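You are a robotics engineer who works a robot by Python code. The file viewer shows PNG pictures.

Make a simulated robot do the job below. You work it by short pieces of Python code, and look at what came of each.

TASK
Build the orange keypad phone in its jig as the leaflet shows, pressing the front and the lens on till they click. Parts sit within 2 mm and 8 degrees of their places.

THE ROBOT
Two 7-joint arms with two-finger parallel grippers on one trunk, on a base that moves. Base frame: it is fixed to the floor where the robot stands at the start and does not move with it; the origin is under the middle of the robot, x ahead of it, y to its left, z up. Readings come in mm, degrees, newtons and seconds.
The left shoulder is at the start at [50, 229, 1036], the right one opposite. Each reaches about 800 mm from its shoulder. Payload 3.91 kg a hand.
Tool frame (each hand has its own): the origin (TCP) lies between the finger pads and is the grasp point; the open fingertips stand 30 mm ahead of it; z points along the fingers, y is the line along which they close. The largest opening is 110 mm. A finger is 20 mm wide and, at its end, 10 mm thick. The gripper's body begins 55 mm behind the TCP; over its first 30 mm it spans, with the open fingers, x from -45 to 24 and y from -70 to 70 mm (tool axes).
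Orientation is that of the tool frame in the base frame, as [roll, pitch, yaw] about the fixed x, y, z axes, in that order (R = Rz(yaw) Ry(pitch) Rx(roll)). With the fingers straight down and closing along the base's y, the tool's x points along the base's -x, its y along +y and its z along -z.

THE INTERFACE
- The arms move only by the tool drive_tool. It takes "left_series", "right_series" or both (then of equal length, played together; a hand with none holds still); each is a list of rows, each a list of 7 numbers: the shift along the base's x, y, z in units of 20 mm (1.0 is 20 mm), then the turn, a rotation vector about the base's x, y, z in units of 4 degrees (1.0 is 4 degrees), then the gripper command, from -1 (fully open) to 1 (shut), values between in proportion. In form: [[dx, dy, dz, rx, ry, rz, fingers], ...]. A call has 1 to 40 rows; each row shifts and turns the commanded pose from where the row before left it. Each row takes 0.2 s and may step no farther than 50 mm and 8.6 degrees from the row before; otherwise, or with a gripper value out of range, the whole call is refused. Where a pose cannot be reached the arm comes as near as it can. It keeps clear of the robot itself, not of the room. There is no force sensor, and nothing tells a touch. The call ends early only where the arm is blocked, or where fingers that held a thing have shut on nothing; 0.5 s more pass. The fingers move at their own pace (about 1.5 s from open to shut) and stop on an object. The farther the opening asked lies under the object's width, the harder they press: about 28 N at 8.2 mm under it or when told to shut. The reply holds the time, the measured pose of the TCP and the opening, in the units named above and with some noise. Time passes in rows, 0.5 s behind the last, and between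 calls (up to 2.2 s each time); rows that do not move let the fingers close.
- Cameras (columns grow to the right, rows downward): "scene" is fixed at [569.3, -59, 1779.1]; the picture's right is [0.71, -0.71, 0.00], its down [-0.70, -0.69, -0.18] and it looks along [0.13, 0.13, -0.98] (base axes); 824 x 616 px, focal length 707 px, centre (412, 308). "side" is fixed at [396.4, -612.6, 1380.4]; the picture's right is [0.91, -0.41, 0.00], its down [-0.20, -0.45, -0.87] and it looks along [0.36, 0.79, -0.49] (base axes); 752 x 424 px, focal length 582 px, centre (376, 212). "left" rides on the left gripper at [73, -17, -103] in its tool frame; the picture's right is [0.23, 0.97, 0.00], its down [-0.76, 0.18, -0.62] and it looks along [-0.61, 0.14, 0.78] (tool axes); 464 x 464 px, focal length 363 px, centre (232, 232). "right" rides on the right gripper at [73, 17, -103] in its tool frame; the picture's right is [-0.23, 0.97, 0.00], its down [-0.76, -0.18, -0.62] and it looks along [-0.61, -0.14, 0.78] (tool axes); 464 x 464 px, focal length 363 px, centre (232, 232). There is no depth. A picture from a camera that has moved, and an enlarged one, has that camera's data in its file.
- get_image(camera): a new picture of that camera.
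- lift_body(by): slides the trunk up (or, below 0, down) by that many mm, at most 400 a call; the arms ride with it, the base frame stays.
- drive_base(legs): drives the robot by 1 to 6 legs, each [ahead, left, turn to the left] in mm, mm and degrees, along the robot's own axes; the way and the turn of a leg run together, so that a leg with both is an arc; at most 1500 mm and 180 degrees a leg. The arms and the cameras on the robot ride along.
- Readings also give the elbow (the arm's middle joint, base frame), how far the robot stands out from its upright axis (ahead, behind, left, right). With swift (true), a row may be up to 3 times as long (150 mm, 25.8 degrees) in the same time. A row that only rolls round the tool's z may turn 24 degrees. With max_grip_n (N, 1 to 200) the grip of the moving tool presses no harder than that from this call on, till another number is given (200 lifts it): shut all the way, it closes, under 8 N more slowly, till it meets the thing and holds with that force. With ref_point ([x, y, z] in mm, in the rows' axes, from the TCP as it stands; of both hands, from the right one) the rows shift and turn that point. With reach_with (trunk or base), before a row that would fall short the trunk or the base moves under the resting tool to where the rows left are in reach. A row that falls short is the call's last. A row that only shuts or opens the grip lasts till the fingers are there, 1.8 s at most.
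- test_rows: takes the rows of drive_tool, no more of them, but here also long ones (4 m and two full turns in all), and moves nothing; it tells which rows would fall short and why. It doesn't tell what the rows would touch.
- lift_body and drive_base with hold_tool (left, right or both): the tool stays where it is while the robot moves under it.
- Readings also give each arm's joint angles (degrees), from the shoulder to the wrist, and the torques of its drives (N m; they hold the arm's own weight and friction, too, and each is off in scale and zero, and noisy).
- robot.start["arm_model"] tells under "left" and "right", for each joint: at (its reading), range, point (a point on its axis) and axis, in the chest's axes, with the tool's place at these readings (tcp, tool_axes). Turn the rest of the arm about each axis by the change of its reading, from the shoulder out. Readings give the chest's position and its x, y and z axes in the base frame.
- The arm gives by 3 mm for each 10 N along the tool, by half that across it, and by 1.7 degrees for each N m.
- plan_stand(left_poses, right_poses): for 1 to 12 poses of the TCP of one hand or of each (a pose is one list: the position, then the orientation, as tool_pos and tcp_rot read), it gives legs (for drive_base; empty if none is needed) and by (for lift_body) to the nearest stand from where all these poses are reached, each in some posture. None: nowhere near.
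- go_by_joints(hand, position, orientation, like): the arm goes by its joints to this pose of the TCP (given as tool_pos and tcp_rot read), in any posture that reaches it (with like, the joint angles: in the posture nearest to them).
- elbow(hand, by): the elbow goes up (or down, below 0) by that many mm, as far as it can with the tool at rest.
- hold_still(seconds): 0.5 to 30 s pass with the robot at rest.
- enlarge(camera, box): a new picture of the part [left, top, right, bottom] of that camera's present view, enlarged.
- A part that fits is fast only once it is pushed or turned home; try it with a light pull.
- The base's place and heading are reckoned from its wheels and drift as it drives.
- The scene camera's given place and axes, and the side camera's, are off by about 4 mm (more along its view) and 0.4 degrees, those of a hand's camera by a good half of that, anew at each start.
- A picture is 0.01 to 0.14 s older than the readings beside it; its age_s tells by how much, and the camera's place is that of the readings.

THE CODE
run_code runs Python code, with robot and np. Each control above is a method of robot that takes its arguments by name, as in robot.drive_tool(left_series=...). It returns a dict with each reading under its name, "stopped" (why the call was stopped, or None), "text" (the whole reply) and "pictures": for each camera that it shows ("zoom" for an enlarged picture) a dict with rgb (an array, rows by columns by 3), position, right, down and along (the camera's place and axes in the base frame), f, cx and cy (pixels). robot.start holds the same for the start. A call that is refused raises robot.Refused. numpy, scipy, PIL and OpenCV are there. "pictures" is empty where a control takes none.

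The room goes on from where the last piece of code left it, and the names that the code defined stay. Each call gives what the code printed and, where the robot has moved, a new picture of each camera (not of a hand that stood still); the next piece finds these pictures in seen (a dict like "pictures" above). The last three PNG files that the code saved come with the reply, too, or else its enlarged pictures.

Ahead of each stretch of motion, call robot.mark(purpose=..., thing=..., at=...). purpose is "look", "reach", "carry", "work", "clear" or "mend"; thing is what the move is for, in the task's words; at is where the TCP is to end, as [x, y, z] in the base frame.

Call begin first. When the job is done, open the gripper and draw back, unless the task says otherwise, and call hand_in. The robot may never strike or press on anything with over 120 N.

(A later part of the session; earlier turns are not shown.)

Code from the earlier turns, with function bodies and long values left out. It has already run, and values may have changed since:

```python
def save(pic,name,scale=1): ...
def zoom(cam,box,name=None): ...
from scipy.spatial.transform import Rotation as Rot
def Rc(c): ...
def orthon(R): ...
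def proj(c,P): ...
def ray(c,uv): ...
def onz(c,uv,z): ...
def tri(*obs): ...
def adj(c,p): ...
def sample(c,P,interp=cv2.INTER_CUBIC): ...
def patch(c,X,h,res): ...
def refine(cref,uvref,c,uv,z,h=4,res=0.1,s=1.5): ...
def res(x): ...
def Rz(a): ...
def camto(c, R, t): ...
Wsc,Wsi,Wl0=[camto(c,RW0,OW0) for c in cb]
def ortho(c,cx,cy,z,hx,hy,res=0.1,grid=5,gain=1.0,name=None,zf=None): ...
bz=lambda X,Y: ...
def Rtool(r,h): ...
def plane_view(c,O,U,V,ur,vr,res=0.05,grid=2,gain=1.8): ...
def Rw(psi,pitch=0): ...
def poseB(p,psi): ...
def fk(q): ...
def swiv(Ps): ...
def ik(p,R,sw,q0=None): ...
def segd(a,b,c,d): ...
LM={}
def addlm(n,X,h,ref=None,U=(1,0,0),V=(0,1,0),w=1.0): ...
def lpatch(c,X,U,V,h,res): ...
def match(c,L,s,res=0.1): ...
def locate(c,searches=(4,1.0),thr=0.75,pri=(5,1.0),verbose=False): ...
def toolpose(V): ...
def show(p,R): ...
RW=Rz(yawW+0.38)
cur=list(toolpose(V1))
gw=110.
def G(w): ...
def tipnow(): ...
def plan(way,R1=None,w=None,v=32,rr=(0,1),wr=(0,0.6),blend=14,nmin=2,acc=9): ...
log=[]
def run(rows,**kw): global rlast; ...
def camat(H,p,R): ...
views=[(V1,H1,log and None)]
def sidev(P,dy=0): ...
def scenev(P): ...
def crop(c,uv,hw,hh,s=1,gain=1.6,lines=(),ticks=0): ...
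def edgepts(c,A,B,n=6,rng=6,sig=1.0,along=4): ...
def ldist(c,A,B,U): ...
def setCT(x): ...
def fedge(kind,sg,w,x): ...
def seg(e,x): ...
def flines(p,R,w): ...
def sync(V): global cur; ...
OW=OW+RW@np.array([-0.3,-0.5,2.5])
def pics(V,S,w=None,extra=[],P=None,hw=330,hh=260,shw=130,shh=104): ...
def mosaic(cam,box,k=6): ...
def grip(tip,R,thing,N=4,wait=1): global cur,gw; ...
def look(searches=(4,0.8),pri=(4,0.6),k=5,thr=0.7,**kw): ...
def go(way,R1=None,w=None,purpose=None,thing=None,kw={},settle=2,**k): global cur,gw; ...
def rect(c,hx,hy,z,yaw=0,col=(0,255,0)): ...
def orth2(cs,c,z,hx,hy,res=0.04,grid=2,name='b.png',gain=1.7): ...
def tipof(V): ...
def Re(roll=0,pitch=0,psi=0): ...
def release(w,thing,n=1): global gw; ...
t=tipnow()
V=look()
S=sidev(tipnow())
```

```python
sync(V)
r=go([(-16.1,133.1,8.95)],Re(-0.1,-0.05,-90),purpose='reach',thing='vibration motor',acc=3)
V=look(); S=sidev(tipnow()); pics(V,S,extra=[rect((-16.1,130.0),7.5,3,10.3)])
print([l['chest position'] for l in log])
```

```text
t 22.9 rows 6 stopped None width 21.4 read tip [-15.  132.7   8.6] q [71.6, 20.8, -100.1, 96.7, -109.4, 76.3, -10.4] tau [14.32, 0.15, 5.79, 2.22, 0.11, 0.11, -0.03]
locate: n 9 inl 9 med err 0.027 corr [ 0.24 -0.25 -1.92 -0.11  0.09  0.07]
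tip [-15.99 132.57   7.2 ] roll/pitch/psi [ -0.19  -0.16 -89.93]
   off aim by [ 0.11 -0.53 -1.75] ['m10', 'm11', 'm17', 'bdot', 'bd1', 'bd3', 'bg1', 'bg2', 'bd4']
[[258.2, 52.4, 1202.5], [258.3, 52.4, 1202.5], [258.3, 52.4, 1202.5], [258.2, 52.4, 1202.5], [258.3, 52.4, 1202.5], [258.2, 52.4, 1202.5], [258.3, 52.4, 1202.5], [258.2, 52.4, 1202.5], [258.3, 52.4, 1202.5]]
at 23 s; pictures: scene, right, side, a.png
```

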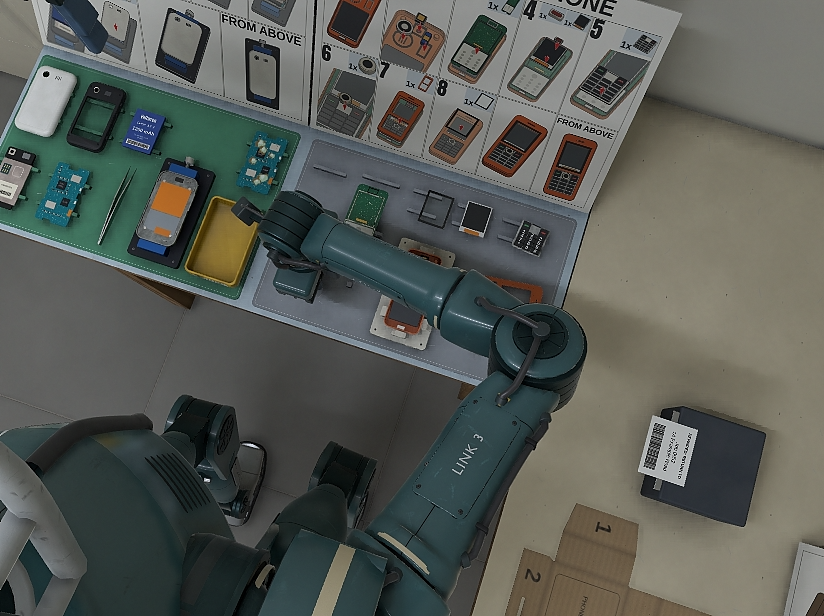

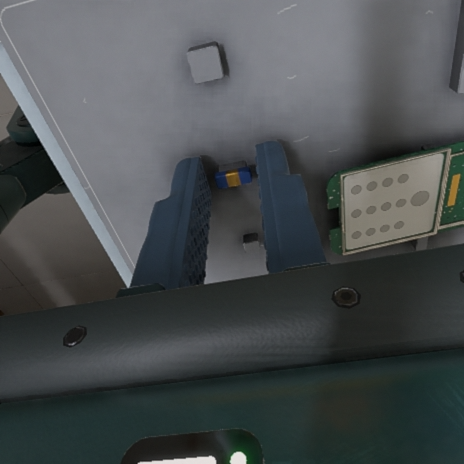

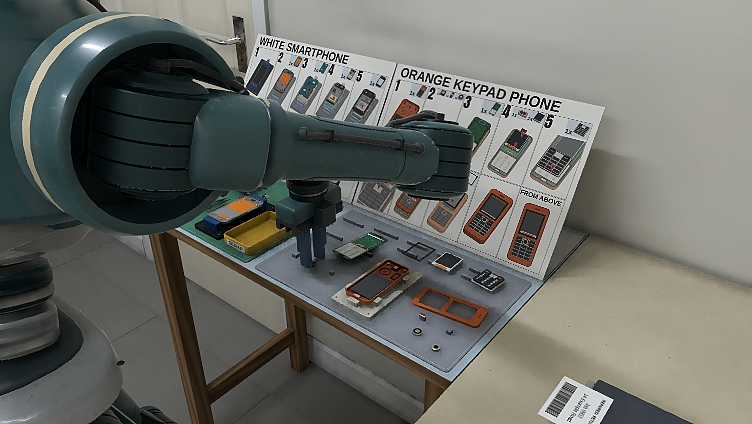

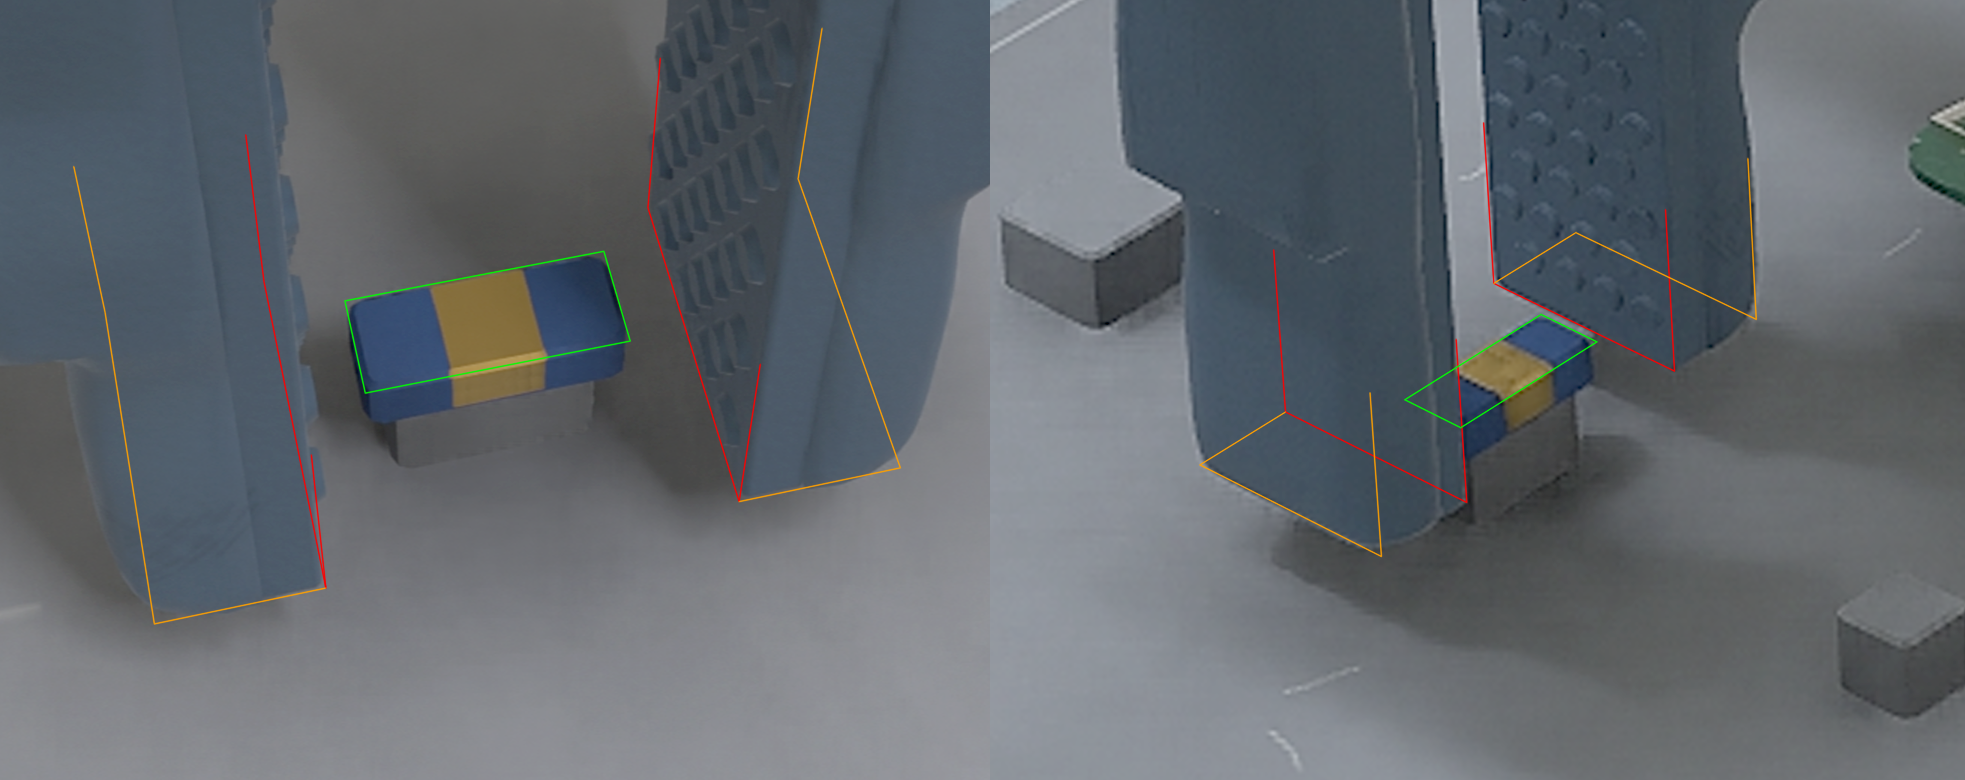

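```python
# keep the arm's usual offset apart from the momentary one
err=np.array([0.66,-0.33,-0.29]); ebar=np.array([0.2,-0.3,0.15]); errs=[]
sync(V); ecur=err.copy()   # cur = accumulated command + ecur
def sync2(V,k=0.3):
    """cur := where the hand is expected to settle; k = share of the momentary error that persists"""
    global cur,ecur,ebar
    p,R=toolpose(V); t=p+R@[0,0,30]; e=ecur+t-tipnow()
    if 'used' not in V: ebar=0.8*ebar+0.2*e; V['used']=1; errs.append(e)
    en=ebar+k*(e-ebar); t2=t+en-e
    R2=Rot.from_rotvec(max(k,0.5)*Rot.from_matrix(R@cur[1].T).as_rotvec()).as_matrix()@cur[1]
    cur=[t2-R2@[0,0,30],R2]; ecur=en; print('   e',e.round(2),'mean',ebar.round(2))
sync2(V,0.3)
r=grip((-16.1,132.7,8.65),None,'vibration motor')
V=look(); S=sidev(tipnow()); pics(V,S,extra=[rect((-16.1,130.0),7.5,3,10.2)])
```

```text
e [ 0.66 -0.33 -0.29] mean [ 0.29 -0.31  0.06]
t 24.4 rows 4 stopped None width 14.6 read tip [-15.5 132.2   8.7] q [71.8, 20.7, -100.0, 96.8, -109.3, 76.5, -10.3] tau [14.5, -0.51, 6.06, 2.18, 0.0, 0.13, -0.12]
locate: n 10 inl 10 med err 0.064 corr [ 0.8   1.03  0.35 -0.11  0.09 -0.08]
tip [-15.61 133.49   9.17] roll/pitch/psi [ -0.28  -0.27 -90.01]
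   off aim by [0.49 0.79 0.52] ['m8', 'm10', 'm11', 'm17', 'bdot', 'bd1', 'bd3', 'bg1', 'bg2', 'bd4']
at 24 s; pictures: scene, right, side, a.png
```

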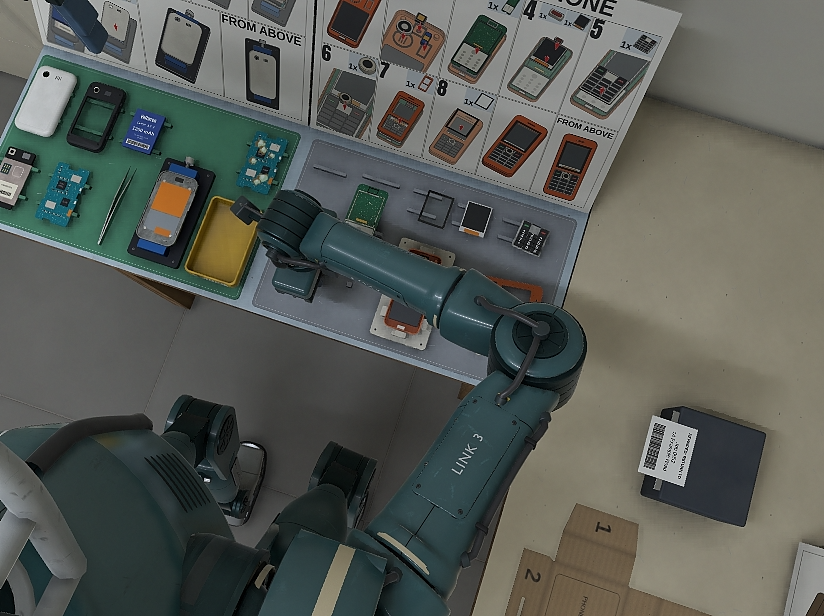

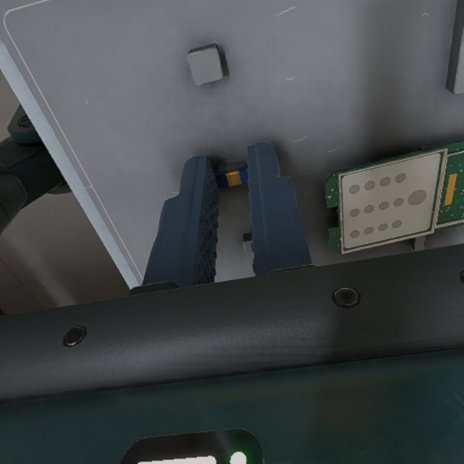

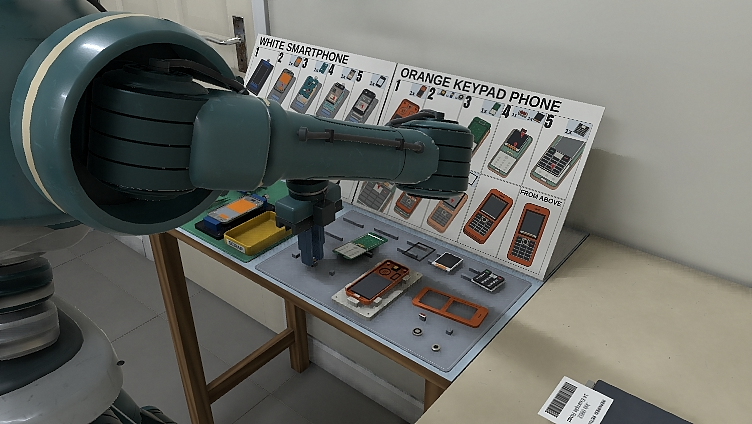

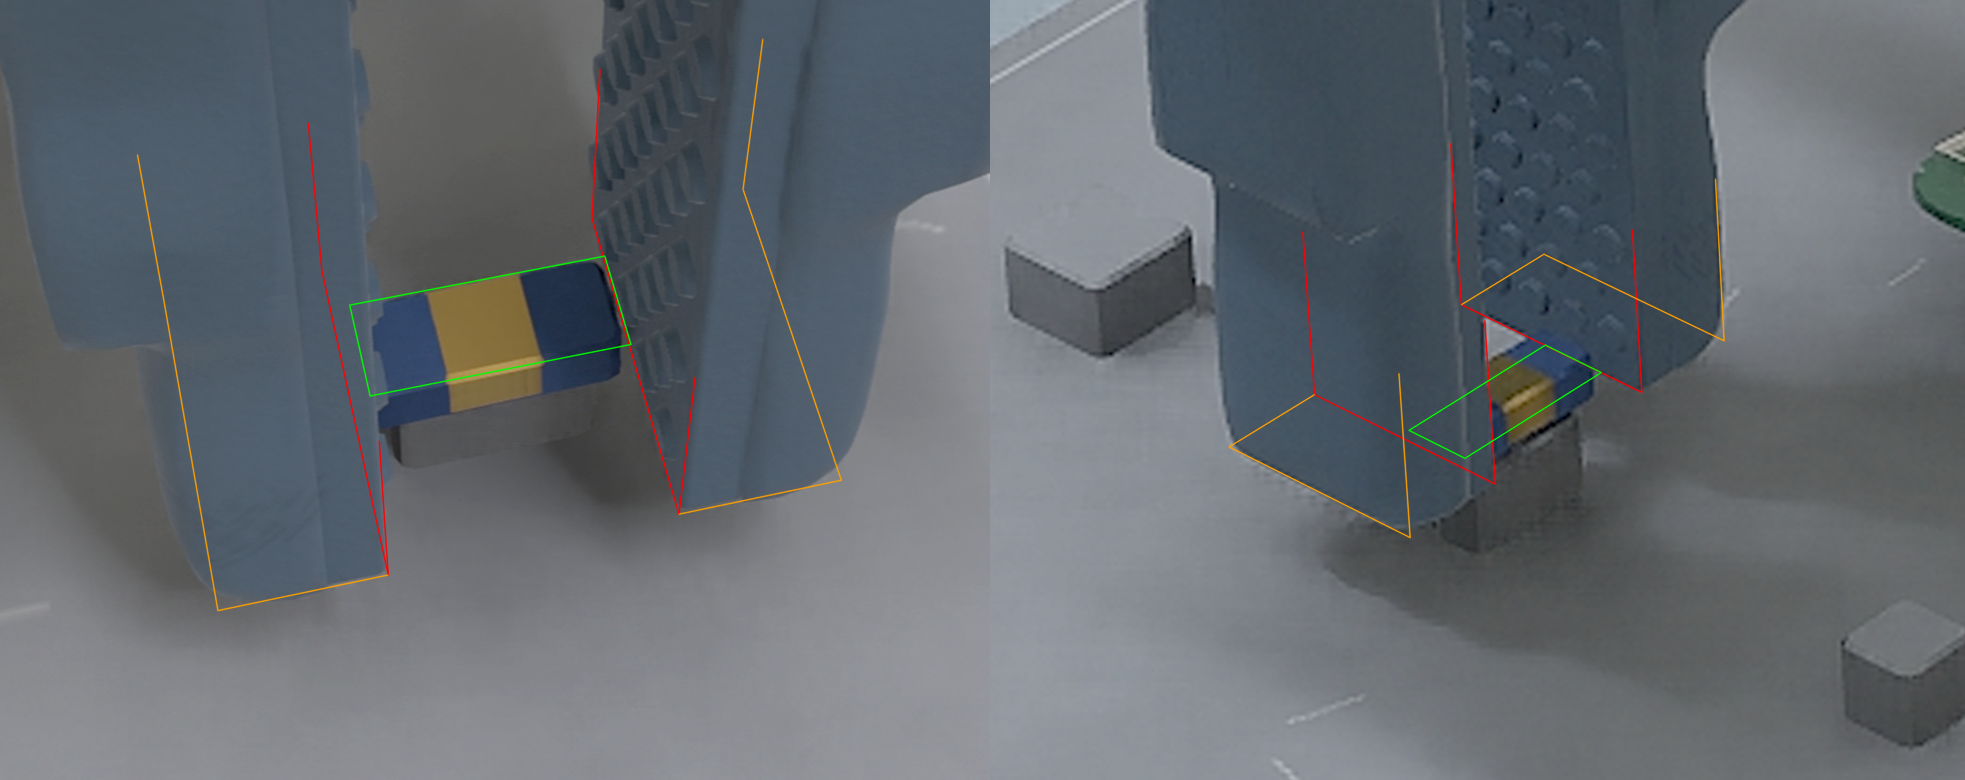

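```python
m8=LM.pop('m8'); V=locate(V,searches=(1.0,0.8),thr=0.7,pri=(4,0.6),verbose=True); LM['m8']=m8; show(*toolpose(V))
def box(c,h,yaw=0,col=(0,255,0)):
    a=rect(c,h[0],h[1],c[2]+h[2],yaw,col); b=rect(c,h[0],h[1],c[2],yaw,col); return [a,b]
pics(V,S,extra=[],P=(-16,131,9),hw=170,hh=130,shw=60,shh=48)
orth2([V,S],(-16.2,130.1),10.2,10,10,res=0.03)
```

```text
locate: n 9 inl 9 med err 0.055 corr [ 0.06  0.04 -0.02 -0.01  0.02 -0.01]
{'m10': (0.93, 0.04), 'm11': (0.82, 0.08), 'm17': (0.93, 0.07), 'bdot': (0.97, 0.05), 'bd1': (0.99, 0.01), 'bd3': (0.99, 0.04), 'bg1': (0.97, 0.41), 'bg2': (0.98, 0.45), 'bd4': (0.99, 0.03)}
tip [-15.6  133.5    9.17] roll/pitch/psi [ -0.29  -0.28 -90.02]
at 24 s; pictures: a.png, b.png
```

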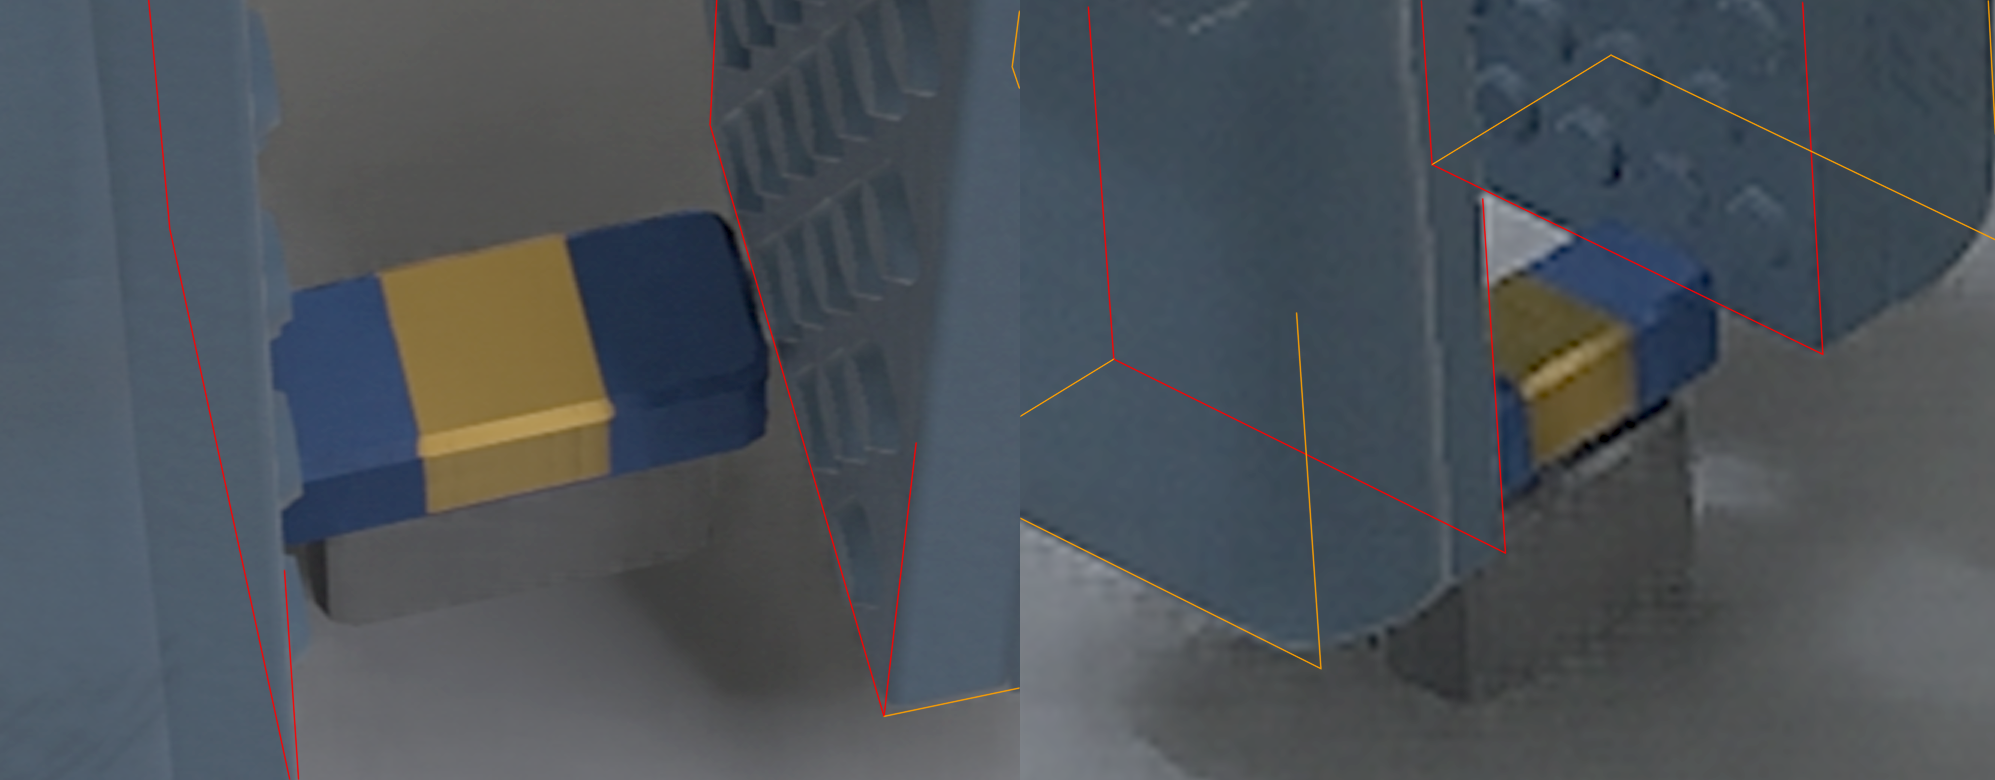

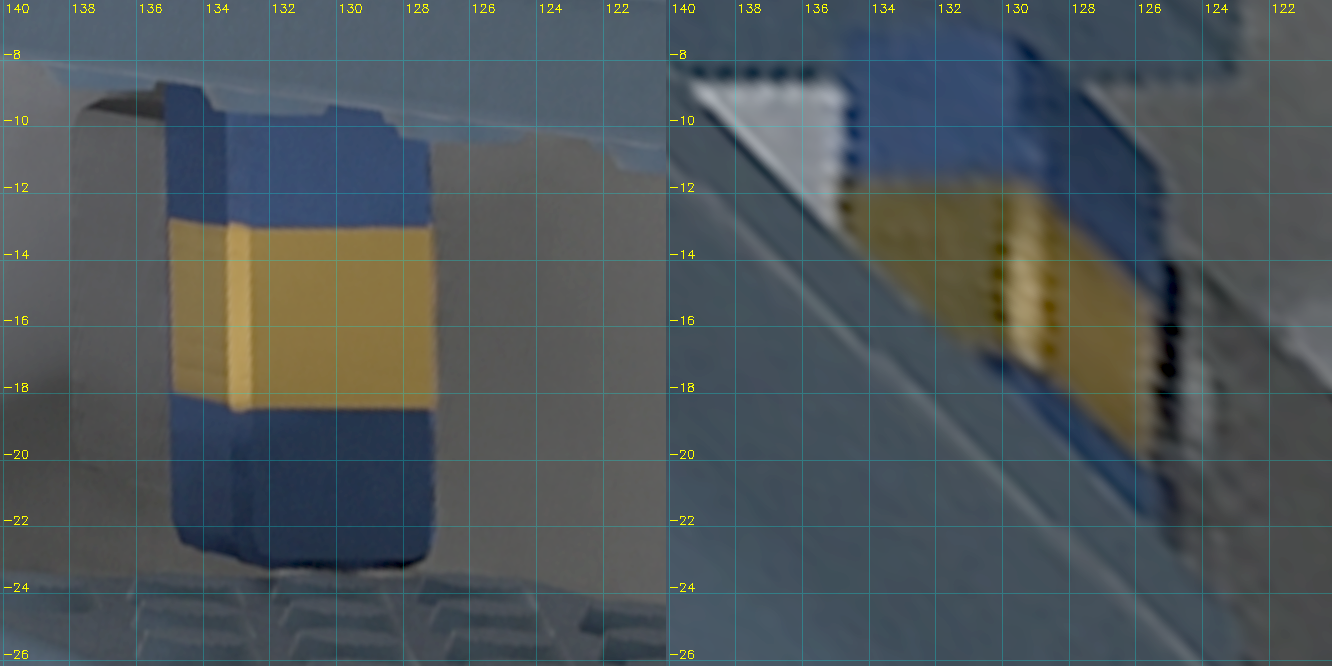

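```python
for k in('bg1','bg2'): LM.pop(k)
Vg=V; sync2(V,0.0); t=tipnow()
r=go([(t[0],t[1],42),(29,-10.35,42),(29,-10.35,21.3)],Re(-0.15,-0.15,-90),purpose='carry',thing='vibration motor',acc=6,settle=3)
V=look(verbose=True); S=sidev(tipnow()); pics(V,S)
zt=tipof(V)[2]+2.2; orth2([V,S],(29,-13),zt,10,10,res=0.03)
```

```text
e [0.9  0.49 0.48] mean [ 0.41 -0.15  0.15]
t 27.9 rows 17 stopped None width 14.6 read tip [ 28.4 -11.1  21.8] q [74.4, 41.8, -99.1, 98.7, -105.2, 72.6, -30.0] tau [13.32, 1.47, 6.12, 1.79, 0.05, 0.1, -0.05]
locate: n 7 inl 7 med err 0.027 corr [-1.3  -1.13  0.64  0.23 -0.44 -0.  ]
{'sTL': (1.0, 0.0), 'sTR': (0.98, 0.08), 'sBR': (0.98, 0.0), 'slots': (0.98, 0.3), 'm16': (0.91, 0.04), 'dg1': (1.0, 0.03), 'dg2': (1.0, 0.0)}
tip [ 28.74 -10.94  21.52] roll/pitch/psi [  0.29   0.08 -90.  ]
   off aim by [-0.26 -0.59  0.22] ['sTL', 'sTR', 'sBR', 'slots', 'm16', 'dg1', 'dg2']
at 28 s; pictures: scene, right, side, a.png, b.png
```

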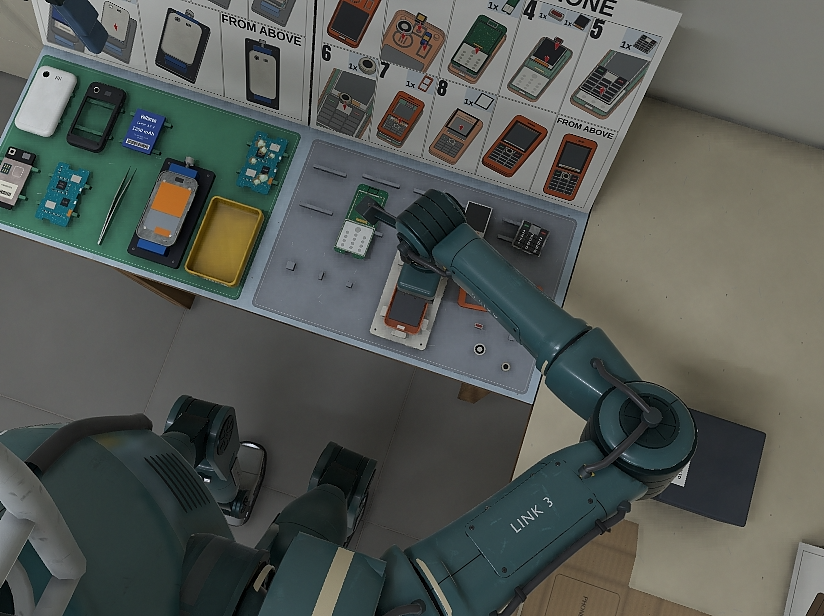

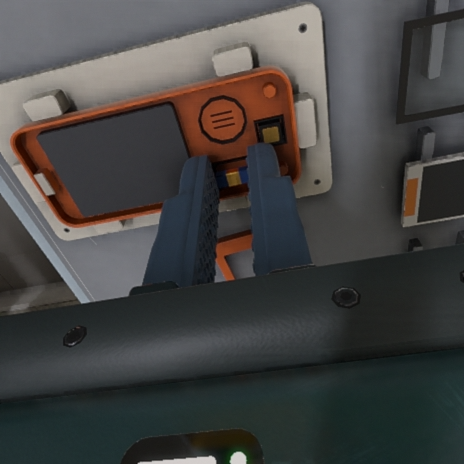

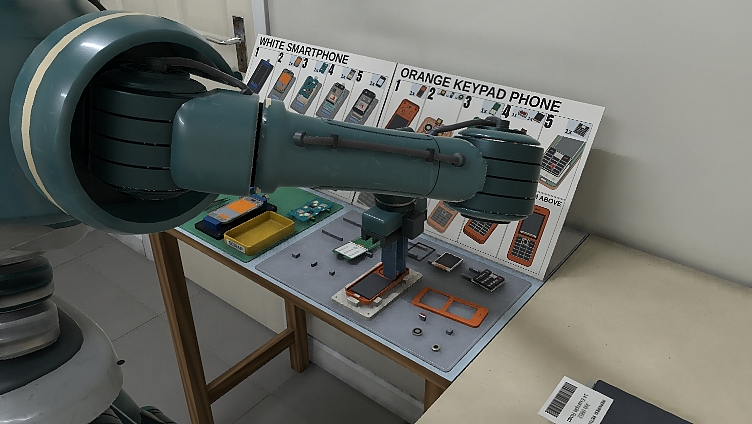

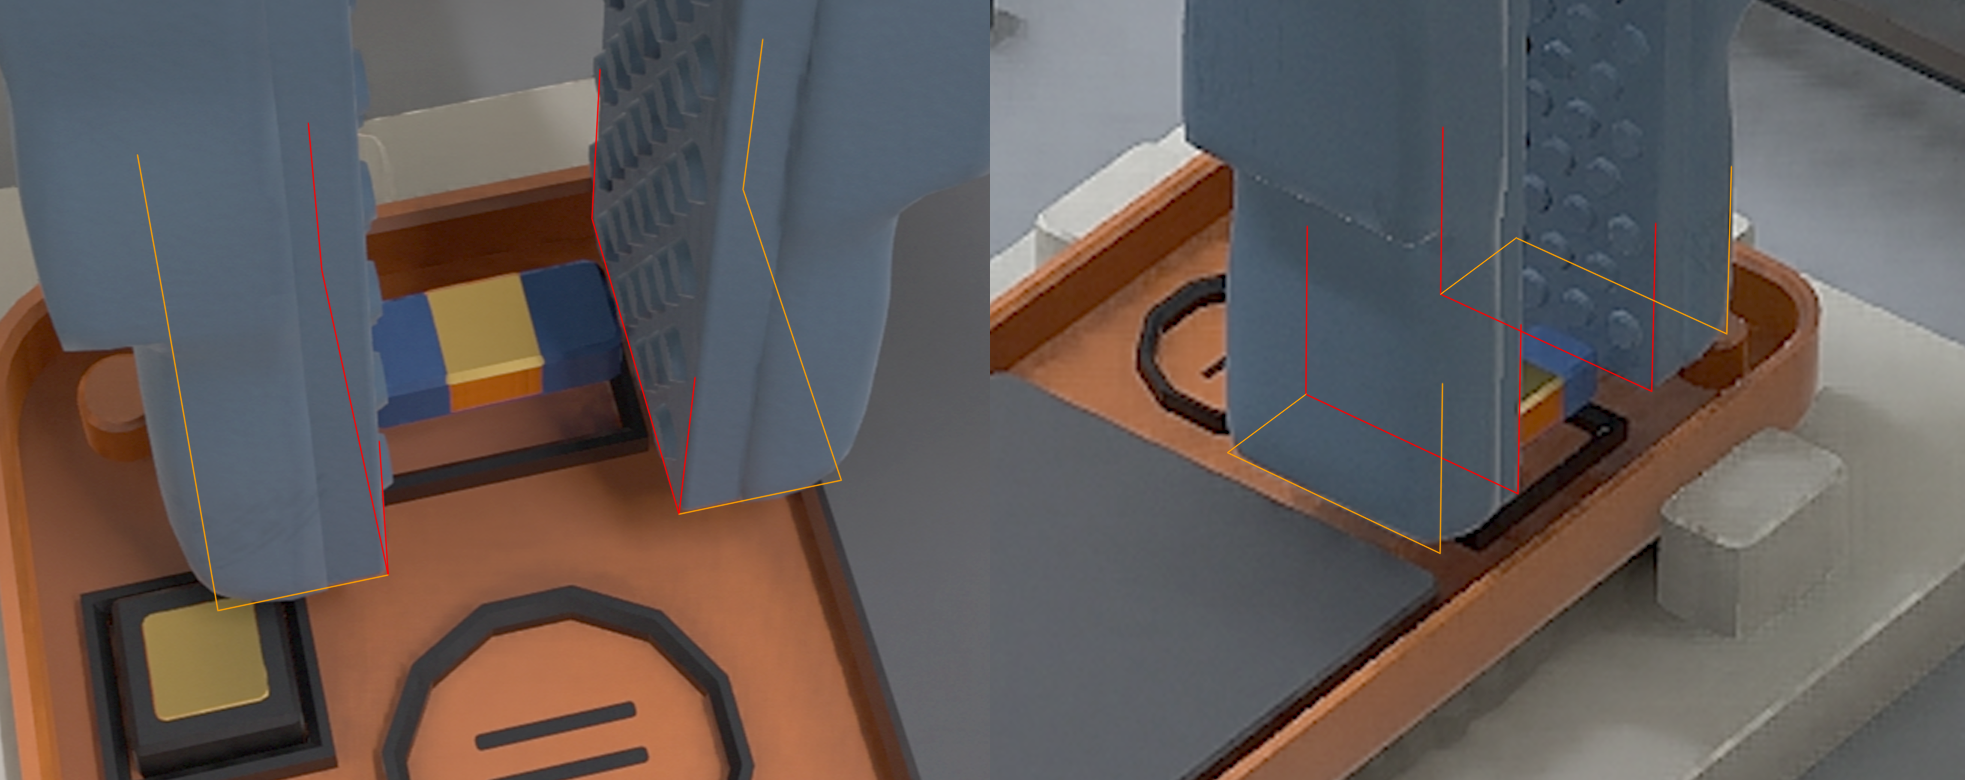

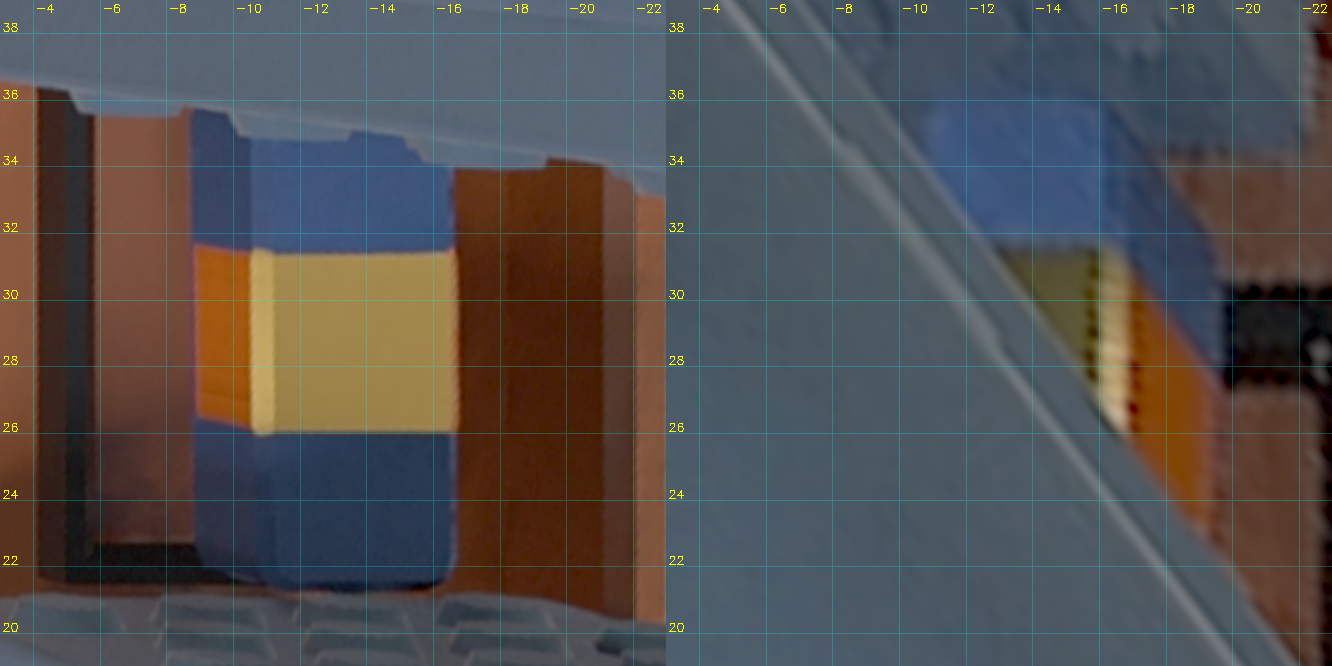

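```python
for i,U in enumerate(views[1:]):
    uv,sc=match(U,LM['slots'],1.5)
    if sc>0.5: print(i,round(sc,2),onz(U,uv,LM['slots']['X'][2])-LM['slots']['X'])
save(np.hstack([ortho(c,35,0,20.0,26,27,res=0.06,grid=2,gain=1.6) for c in (V,Wsc)]),'a.png')
```

```text
0 0.97 [ 0.08 -0.    0.  ]
3 0.64 [ 0.03 -0.14  0.  ]
4 0.68 [-0.22  0.    0.  ]
11 0.97 [ 0.28 -0.05  0.  ]
at 28 s; pictures: a.png
```

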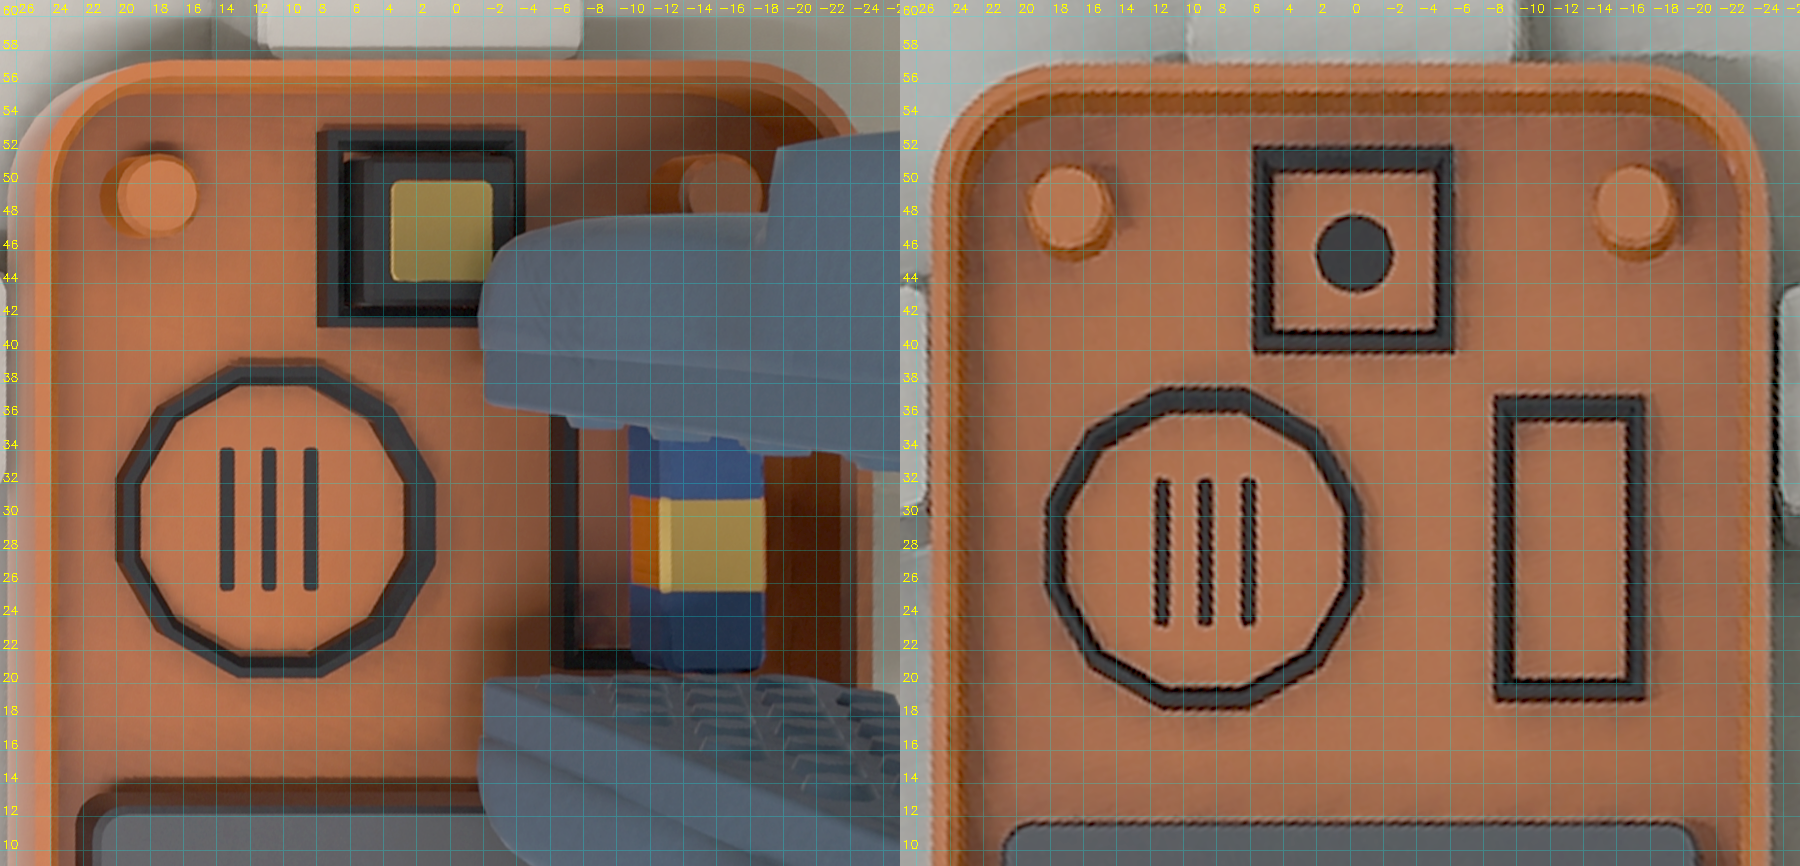

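```python
LM['slots']['X']=LM['slots']['X']+[0.28,-0.05,0]; LM['slots']['w']=0.3
sync2(V,0.4)
r=go([(29.3,-10.43,19.3)],Re(0.1,0,-90),purpose='carry',thing='vibration motor',acc=2,settle=3)
V=look(); S=sidev(tipnow()); pics(V,S)
```

```text
e [ 0.15 -0.74  0.36] mean [ 0.36 -0.27  0.19]
t 29.2 rows 6 stopped None width 14.6 read tip [ 30.  -10.1  20.2] q [74.2, 41.4, -99.2, 98.3, -105.4, 72.5, -30.0] tau [13.96, 0.93, 6.01, 1.64, 0.04, 0.1, -0.11]
locate: n 7 inl 7 med err 0.025 corr [-0.29  0.6   0.28  0.04 -0.17 -0.02]
tip [29.4  -9.73 19.48] roll/pitch/psi [  0.27   0.04 -90.02]
   off aim by [0.1  0.7  0.18] ['sTL', 'sTR', 'sBR', 'slots', 'm16', 'dg1', 'dg2']
at 29 s; pictures: scene, side, a.png
```

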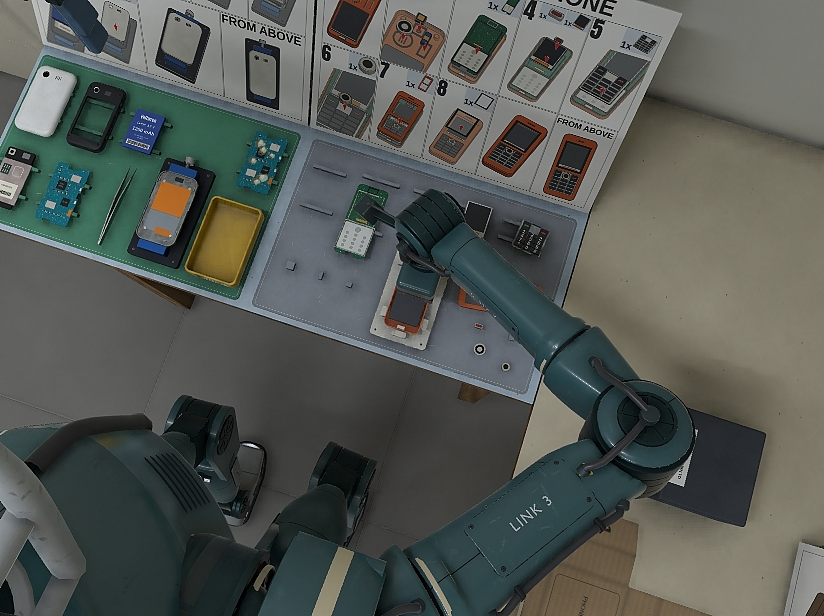

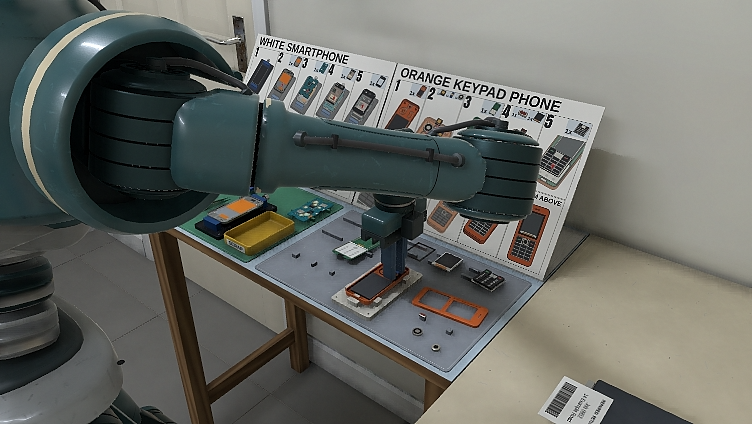

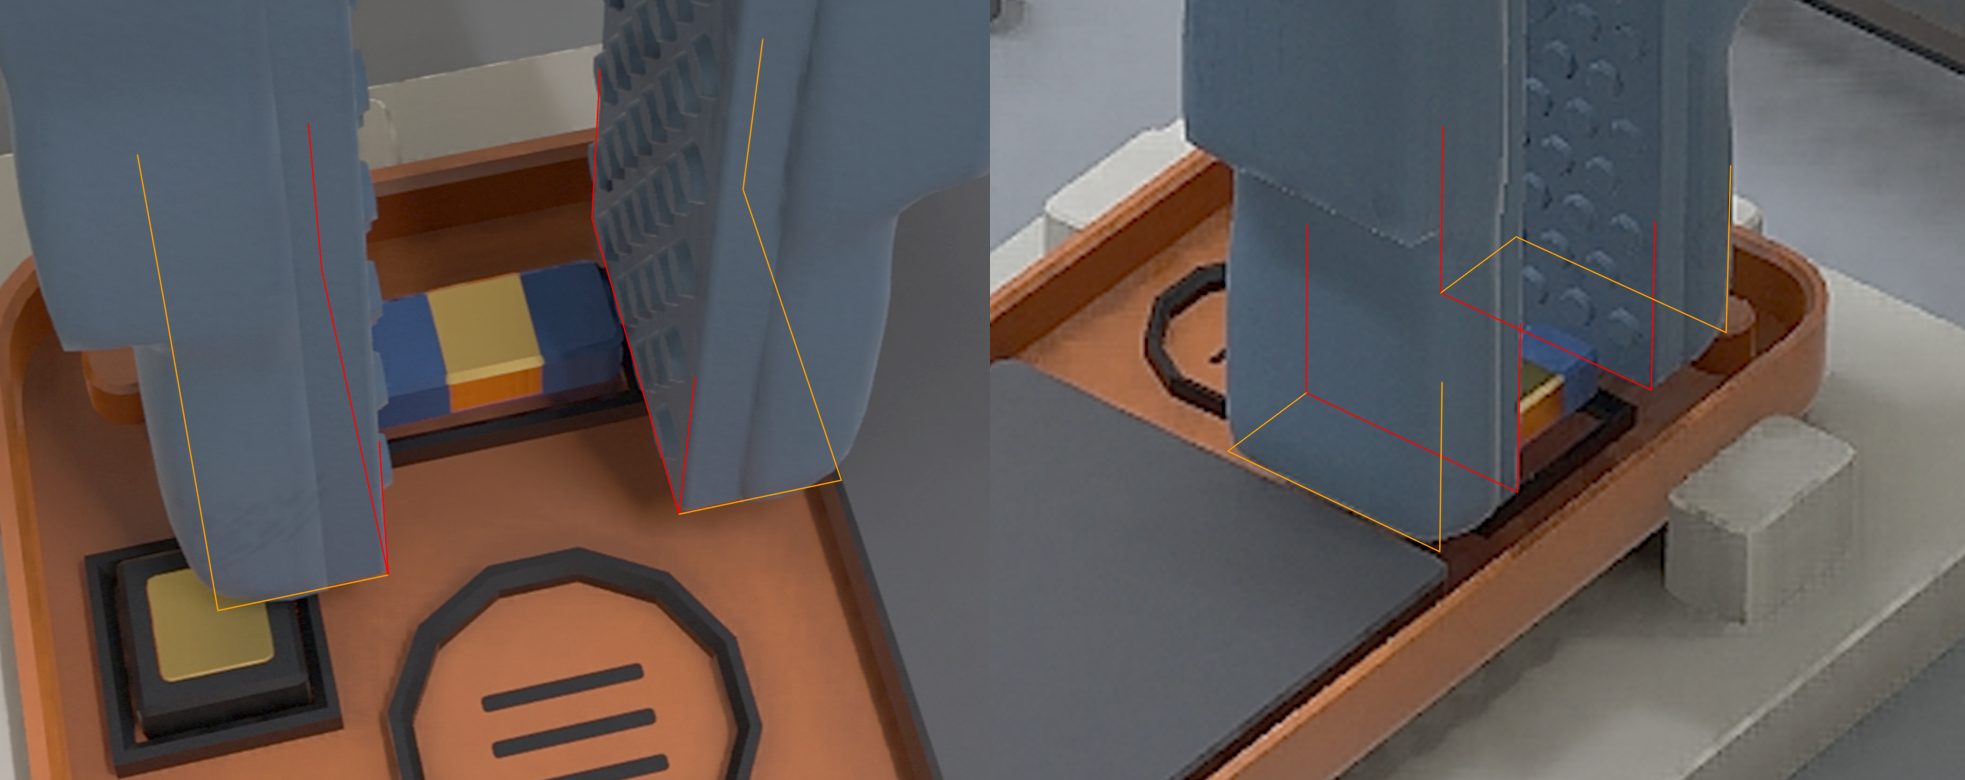

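```python
def trim(aim,thing,gain=0.75,R=None,purpose='carry',settle=1):
    global V,S
    sync2(V,1.0); t=tipnow()
    go([t+gain*(np.array(aim)-t)],R,purpose=purpose,thing=thing,acc=3,settle=settle)
    V=look(); print('   from wanted',(tipof(V)-aim).round(2)); return tipof(V)-aim
d=trim((29.3,-10.43,19.0),'vibration motor')
if np.abs(d[:2]).max()<0.35:
    release(18.5,'vibration motor'); V=look()
S=sidev(tipnow()); pics(V,S,extra=[rect((29.3,-13.05),7.5,3,18.2)])
```

```text
e [0.38 0.24 0.44] mean [ 0.37 -0.16  0.24]
t 30.1 rows 3 stopped None width 14.6 read tip [ 30.2 -10.7  19.9] q [74.2, 41.5, -99.2, 98.1, -105.3, 72.4, -30.2] tau [13.26, 1.98, 5.34, 1.43, -0.06, 0.21, -0.12]
locate: n 7 inl 7 med err 0.030 corr [ 0.41 -0.07  0.06  0.02  0.02 -0.01]
tip [ 29.69 -10.27  19.15] roll/pitch/psi [  0.26   0.06 -90.03]
   off aim by [ 0.36 -0.01  0.03] ['sTL', 'sTR', 'sBR', 'slots', 'm16', 'dg1', 'dg2']
   from wanted [0.39 0.16 0.15]
at 30 s; pictures: scene, side, a.png
```

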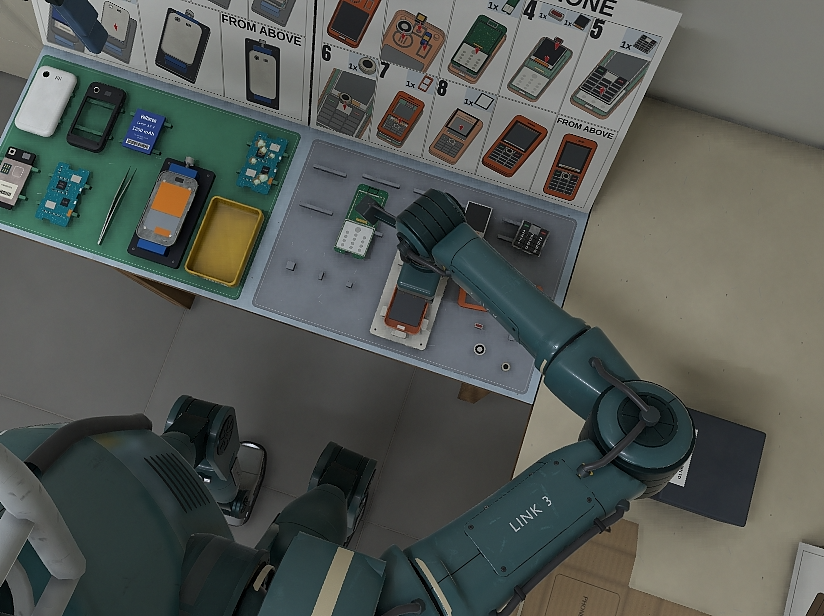

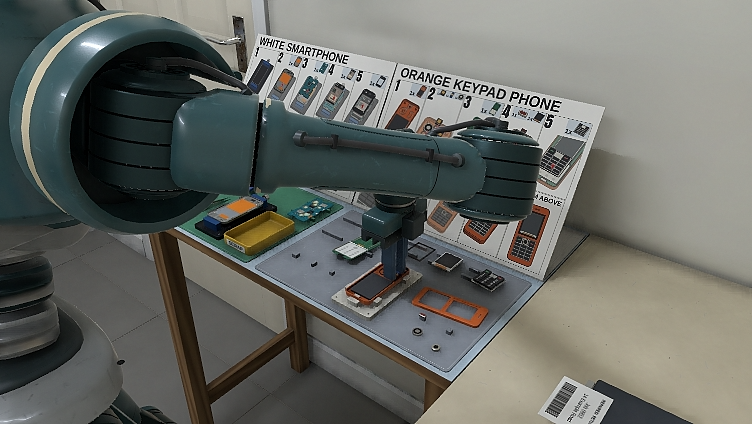

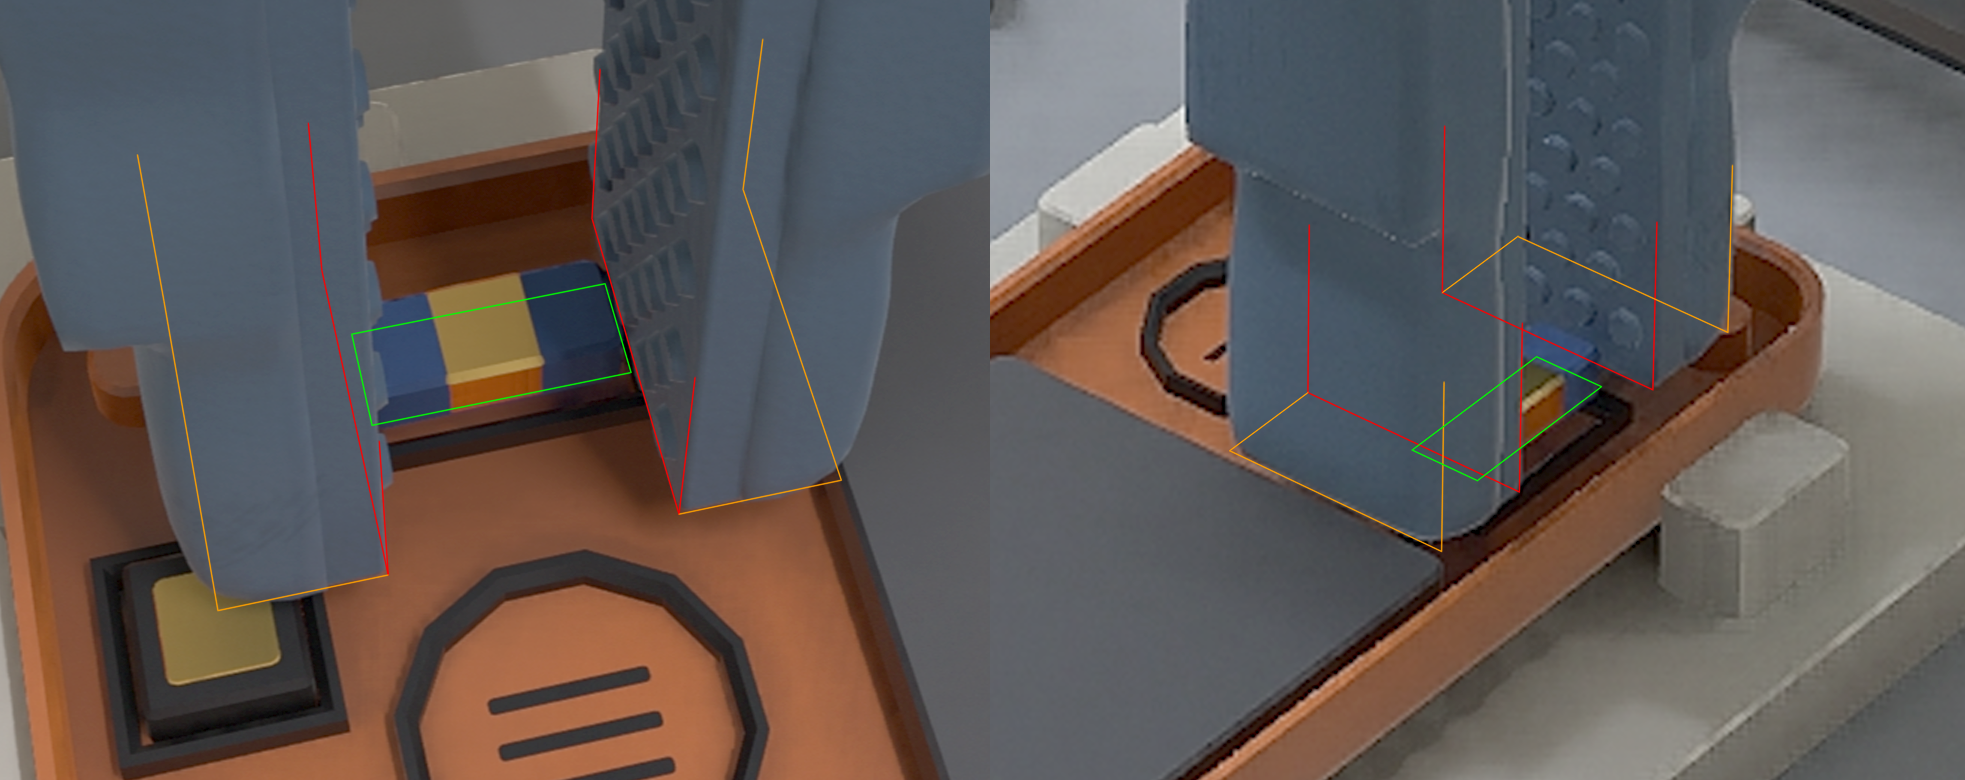

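```python
release(18.5,'vibration motor'); V=look()
S=sidev(tipnow()); pics(V,S,extra=[rect((29.3,-13.05),7.5,3,18.2)])
```

```text
t 30.8 rows 1 stopped None width 18.6 read tip [ 29.6 -10.3  19.5] q [74.2, 41.5, -99.1, 98.1, -105.2, 72.4, -30.2] tau [13.72, 1.33, 5.83, 1.73, 0.04, 0.05, -0.11]
locate: n 7 inl 6 med err 0.027 corr [ 0.59 -0.28 -0.05 -0.01  0.1  -0.04]
tip [ 29.63 -10.54  19.11] roll/pitch/psi [  0.18   0.03 -90.06]
   off aim by [ 0.31 -0.29 -0.01] ['sTL', 'sTR', 'sBR', 'm16', 'dg1', 'dg2']
at 31 s; pictures: scene, right, side, a.png
```

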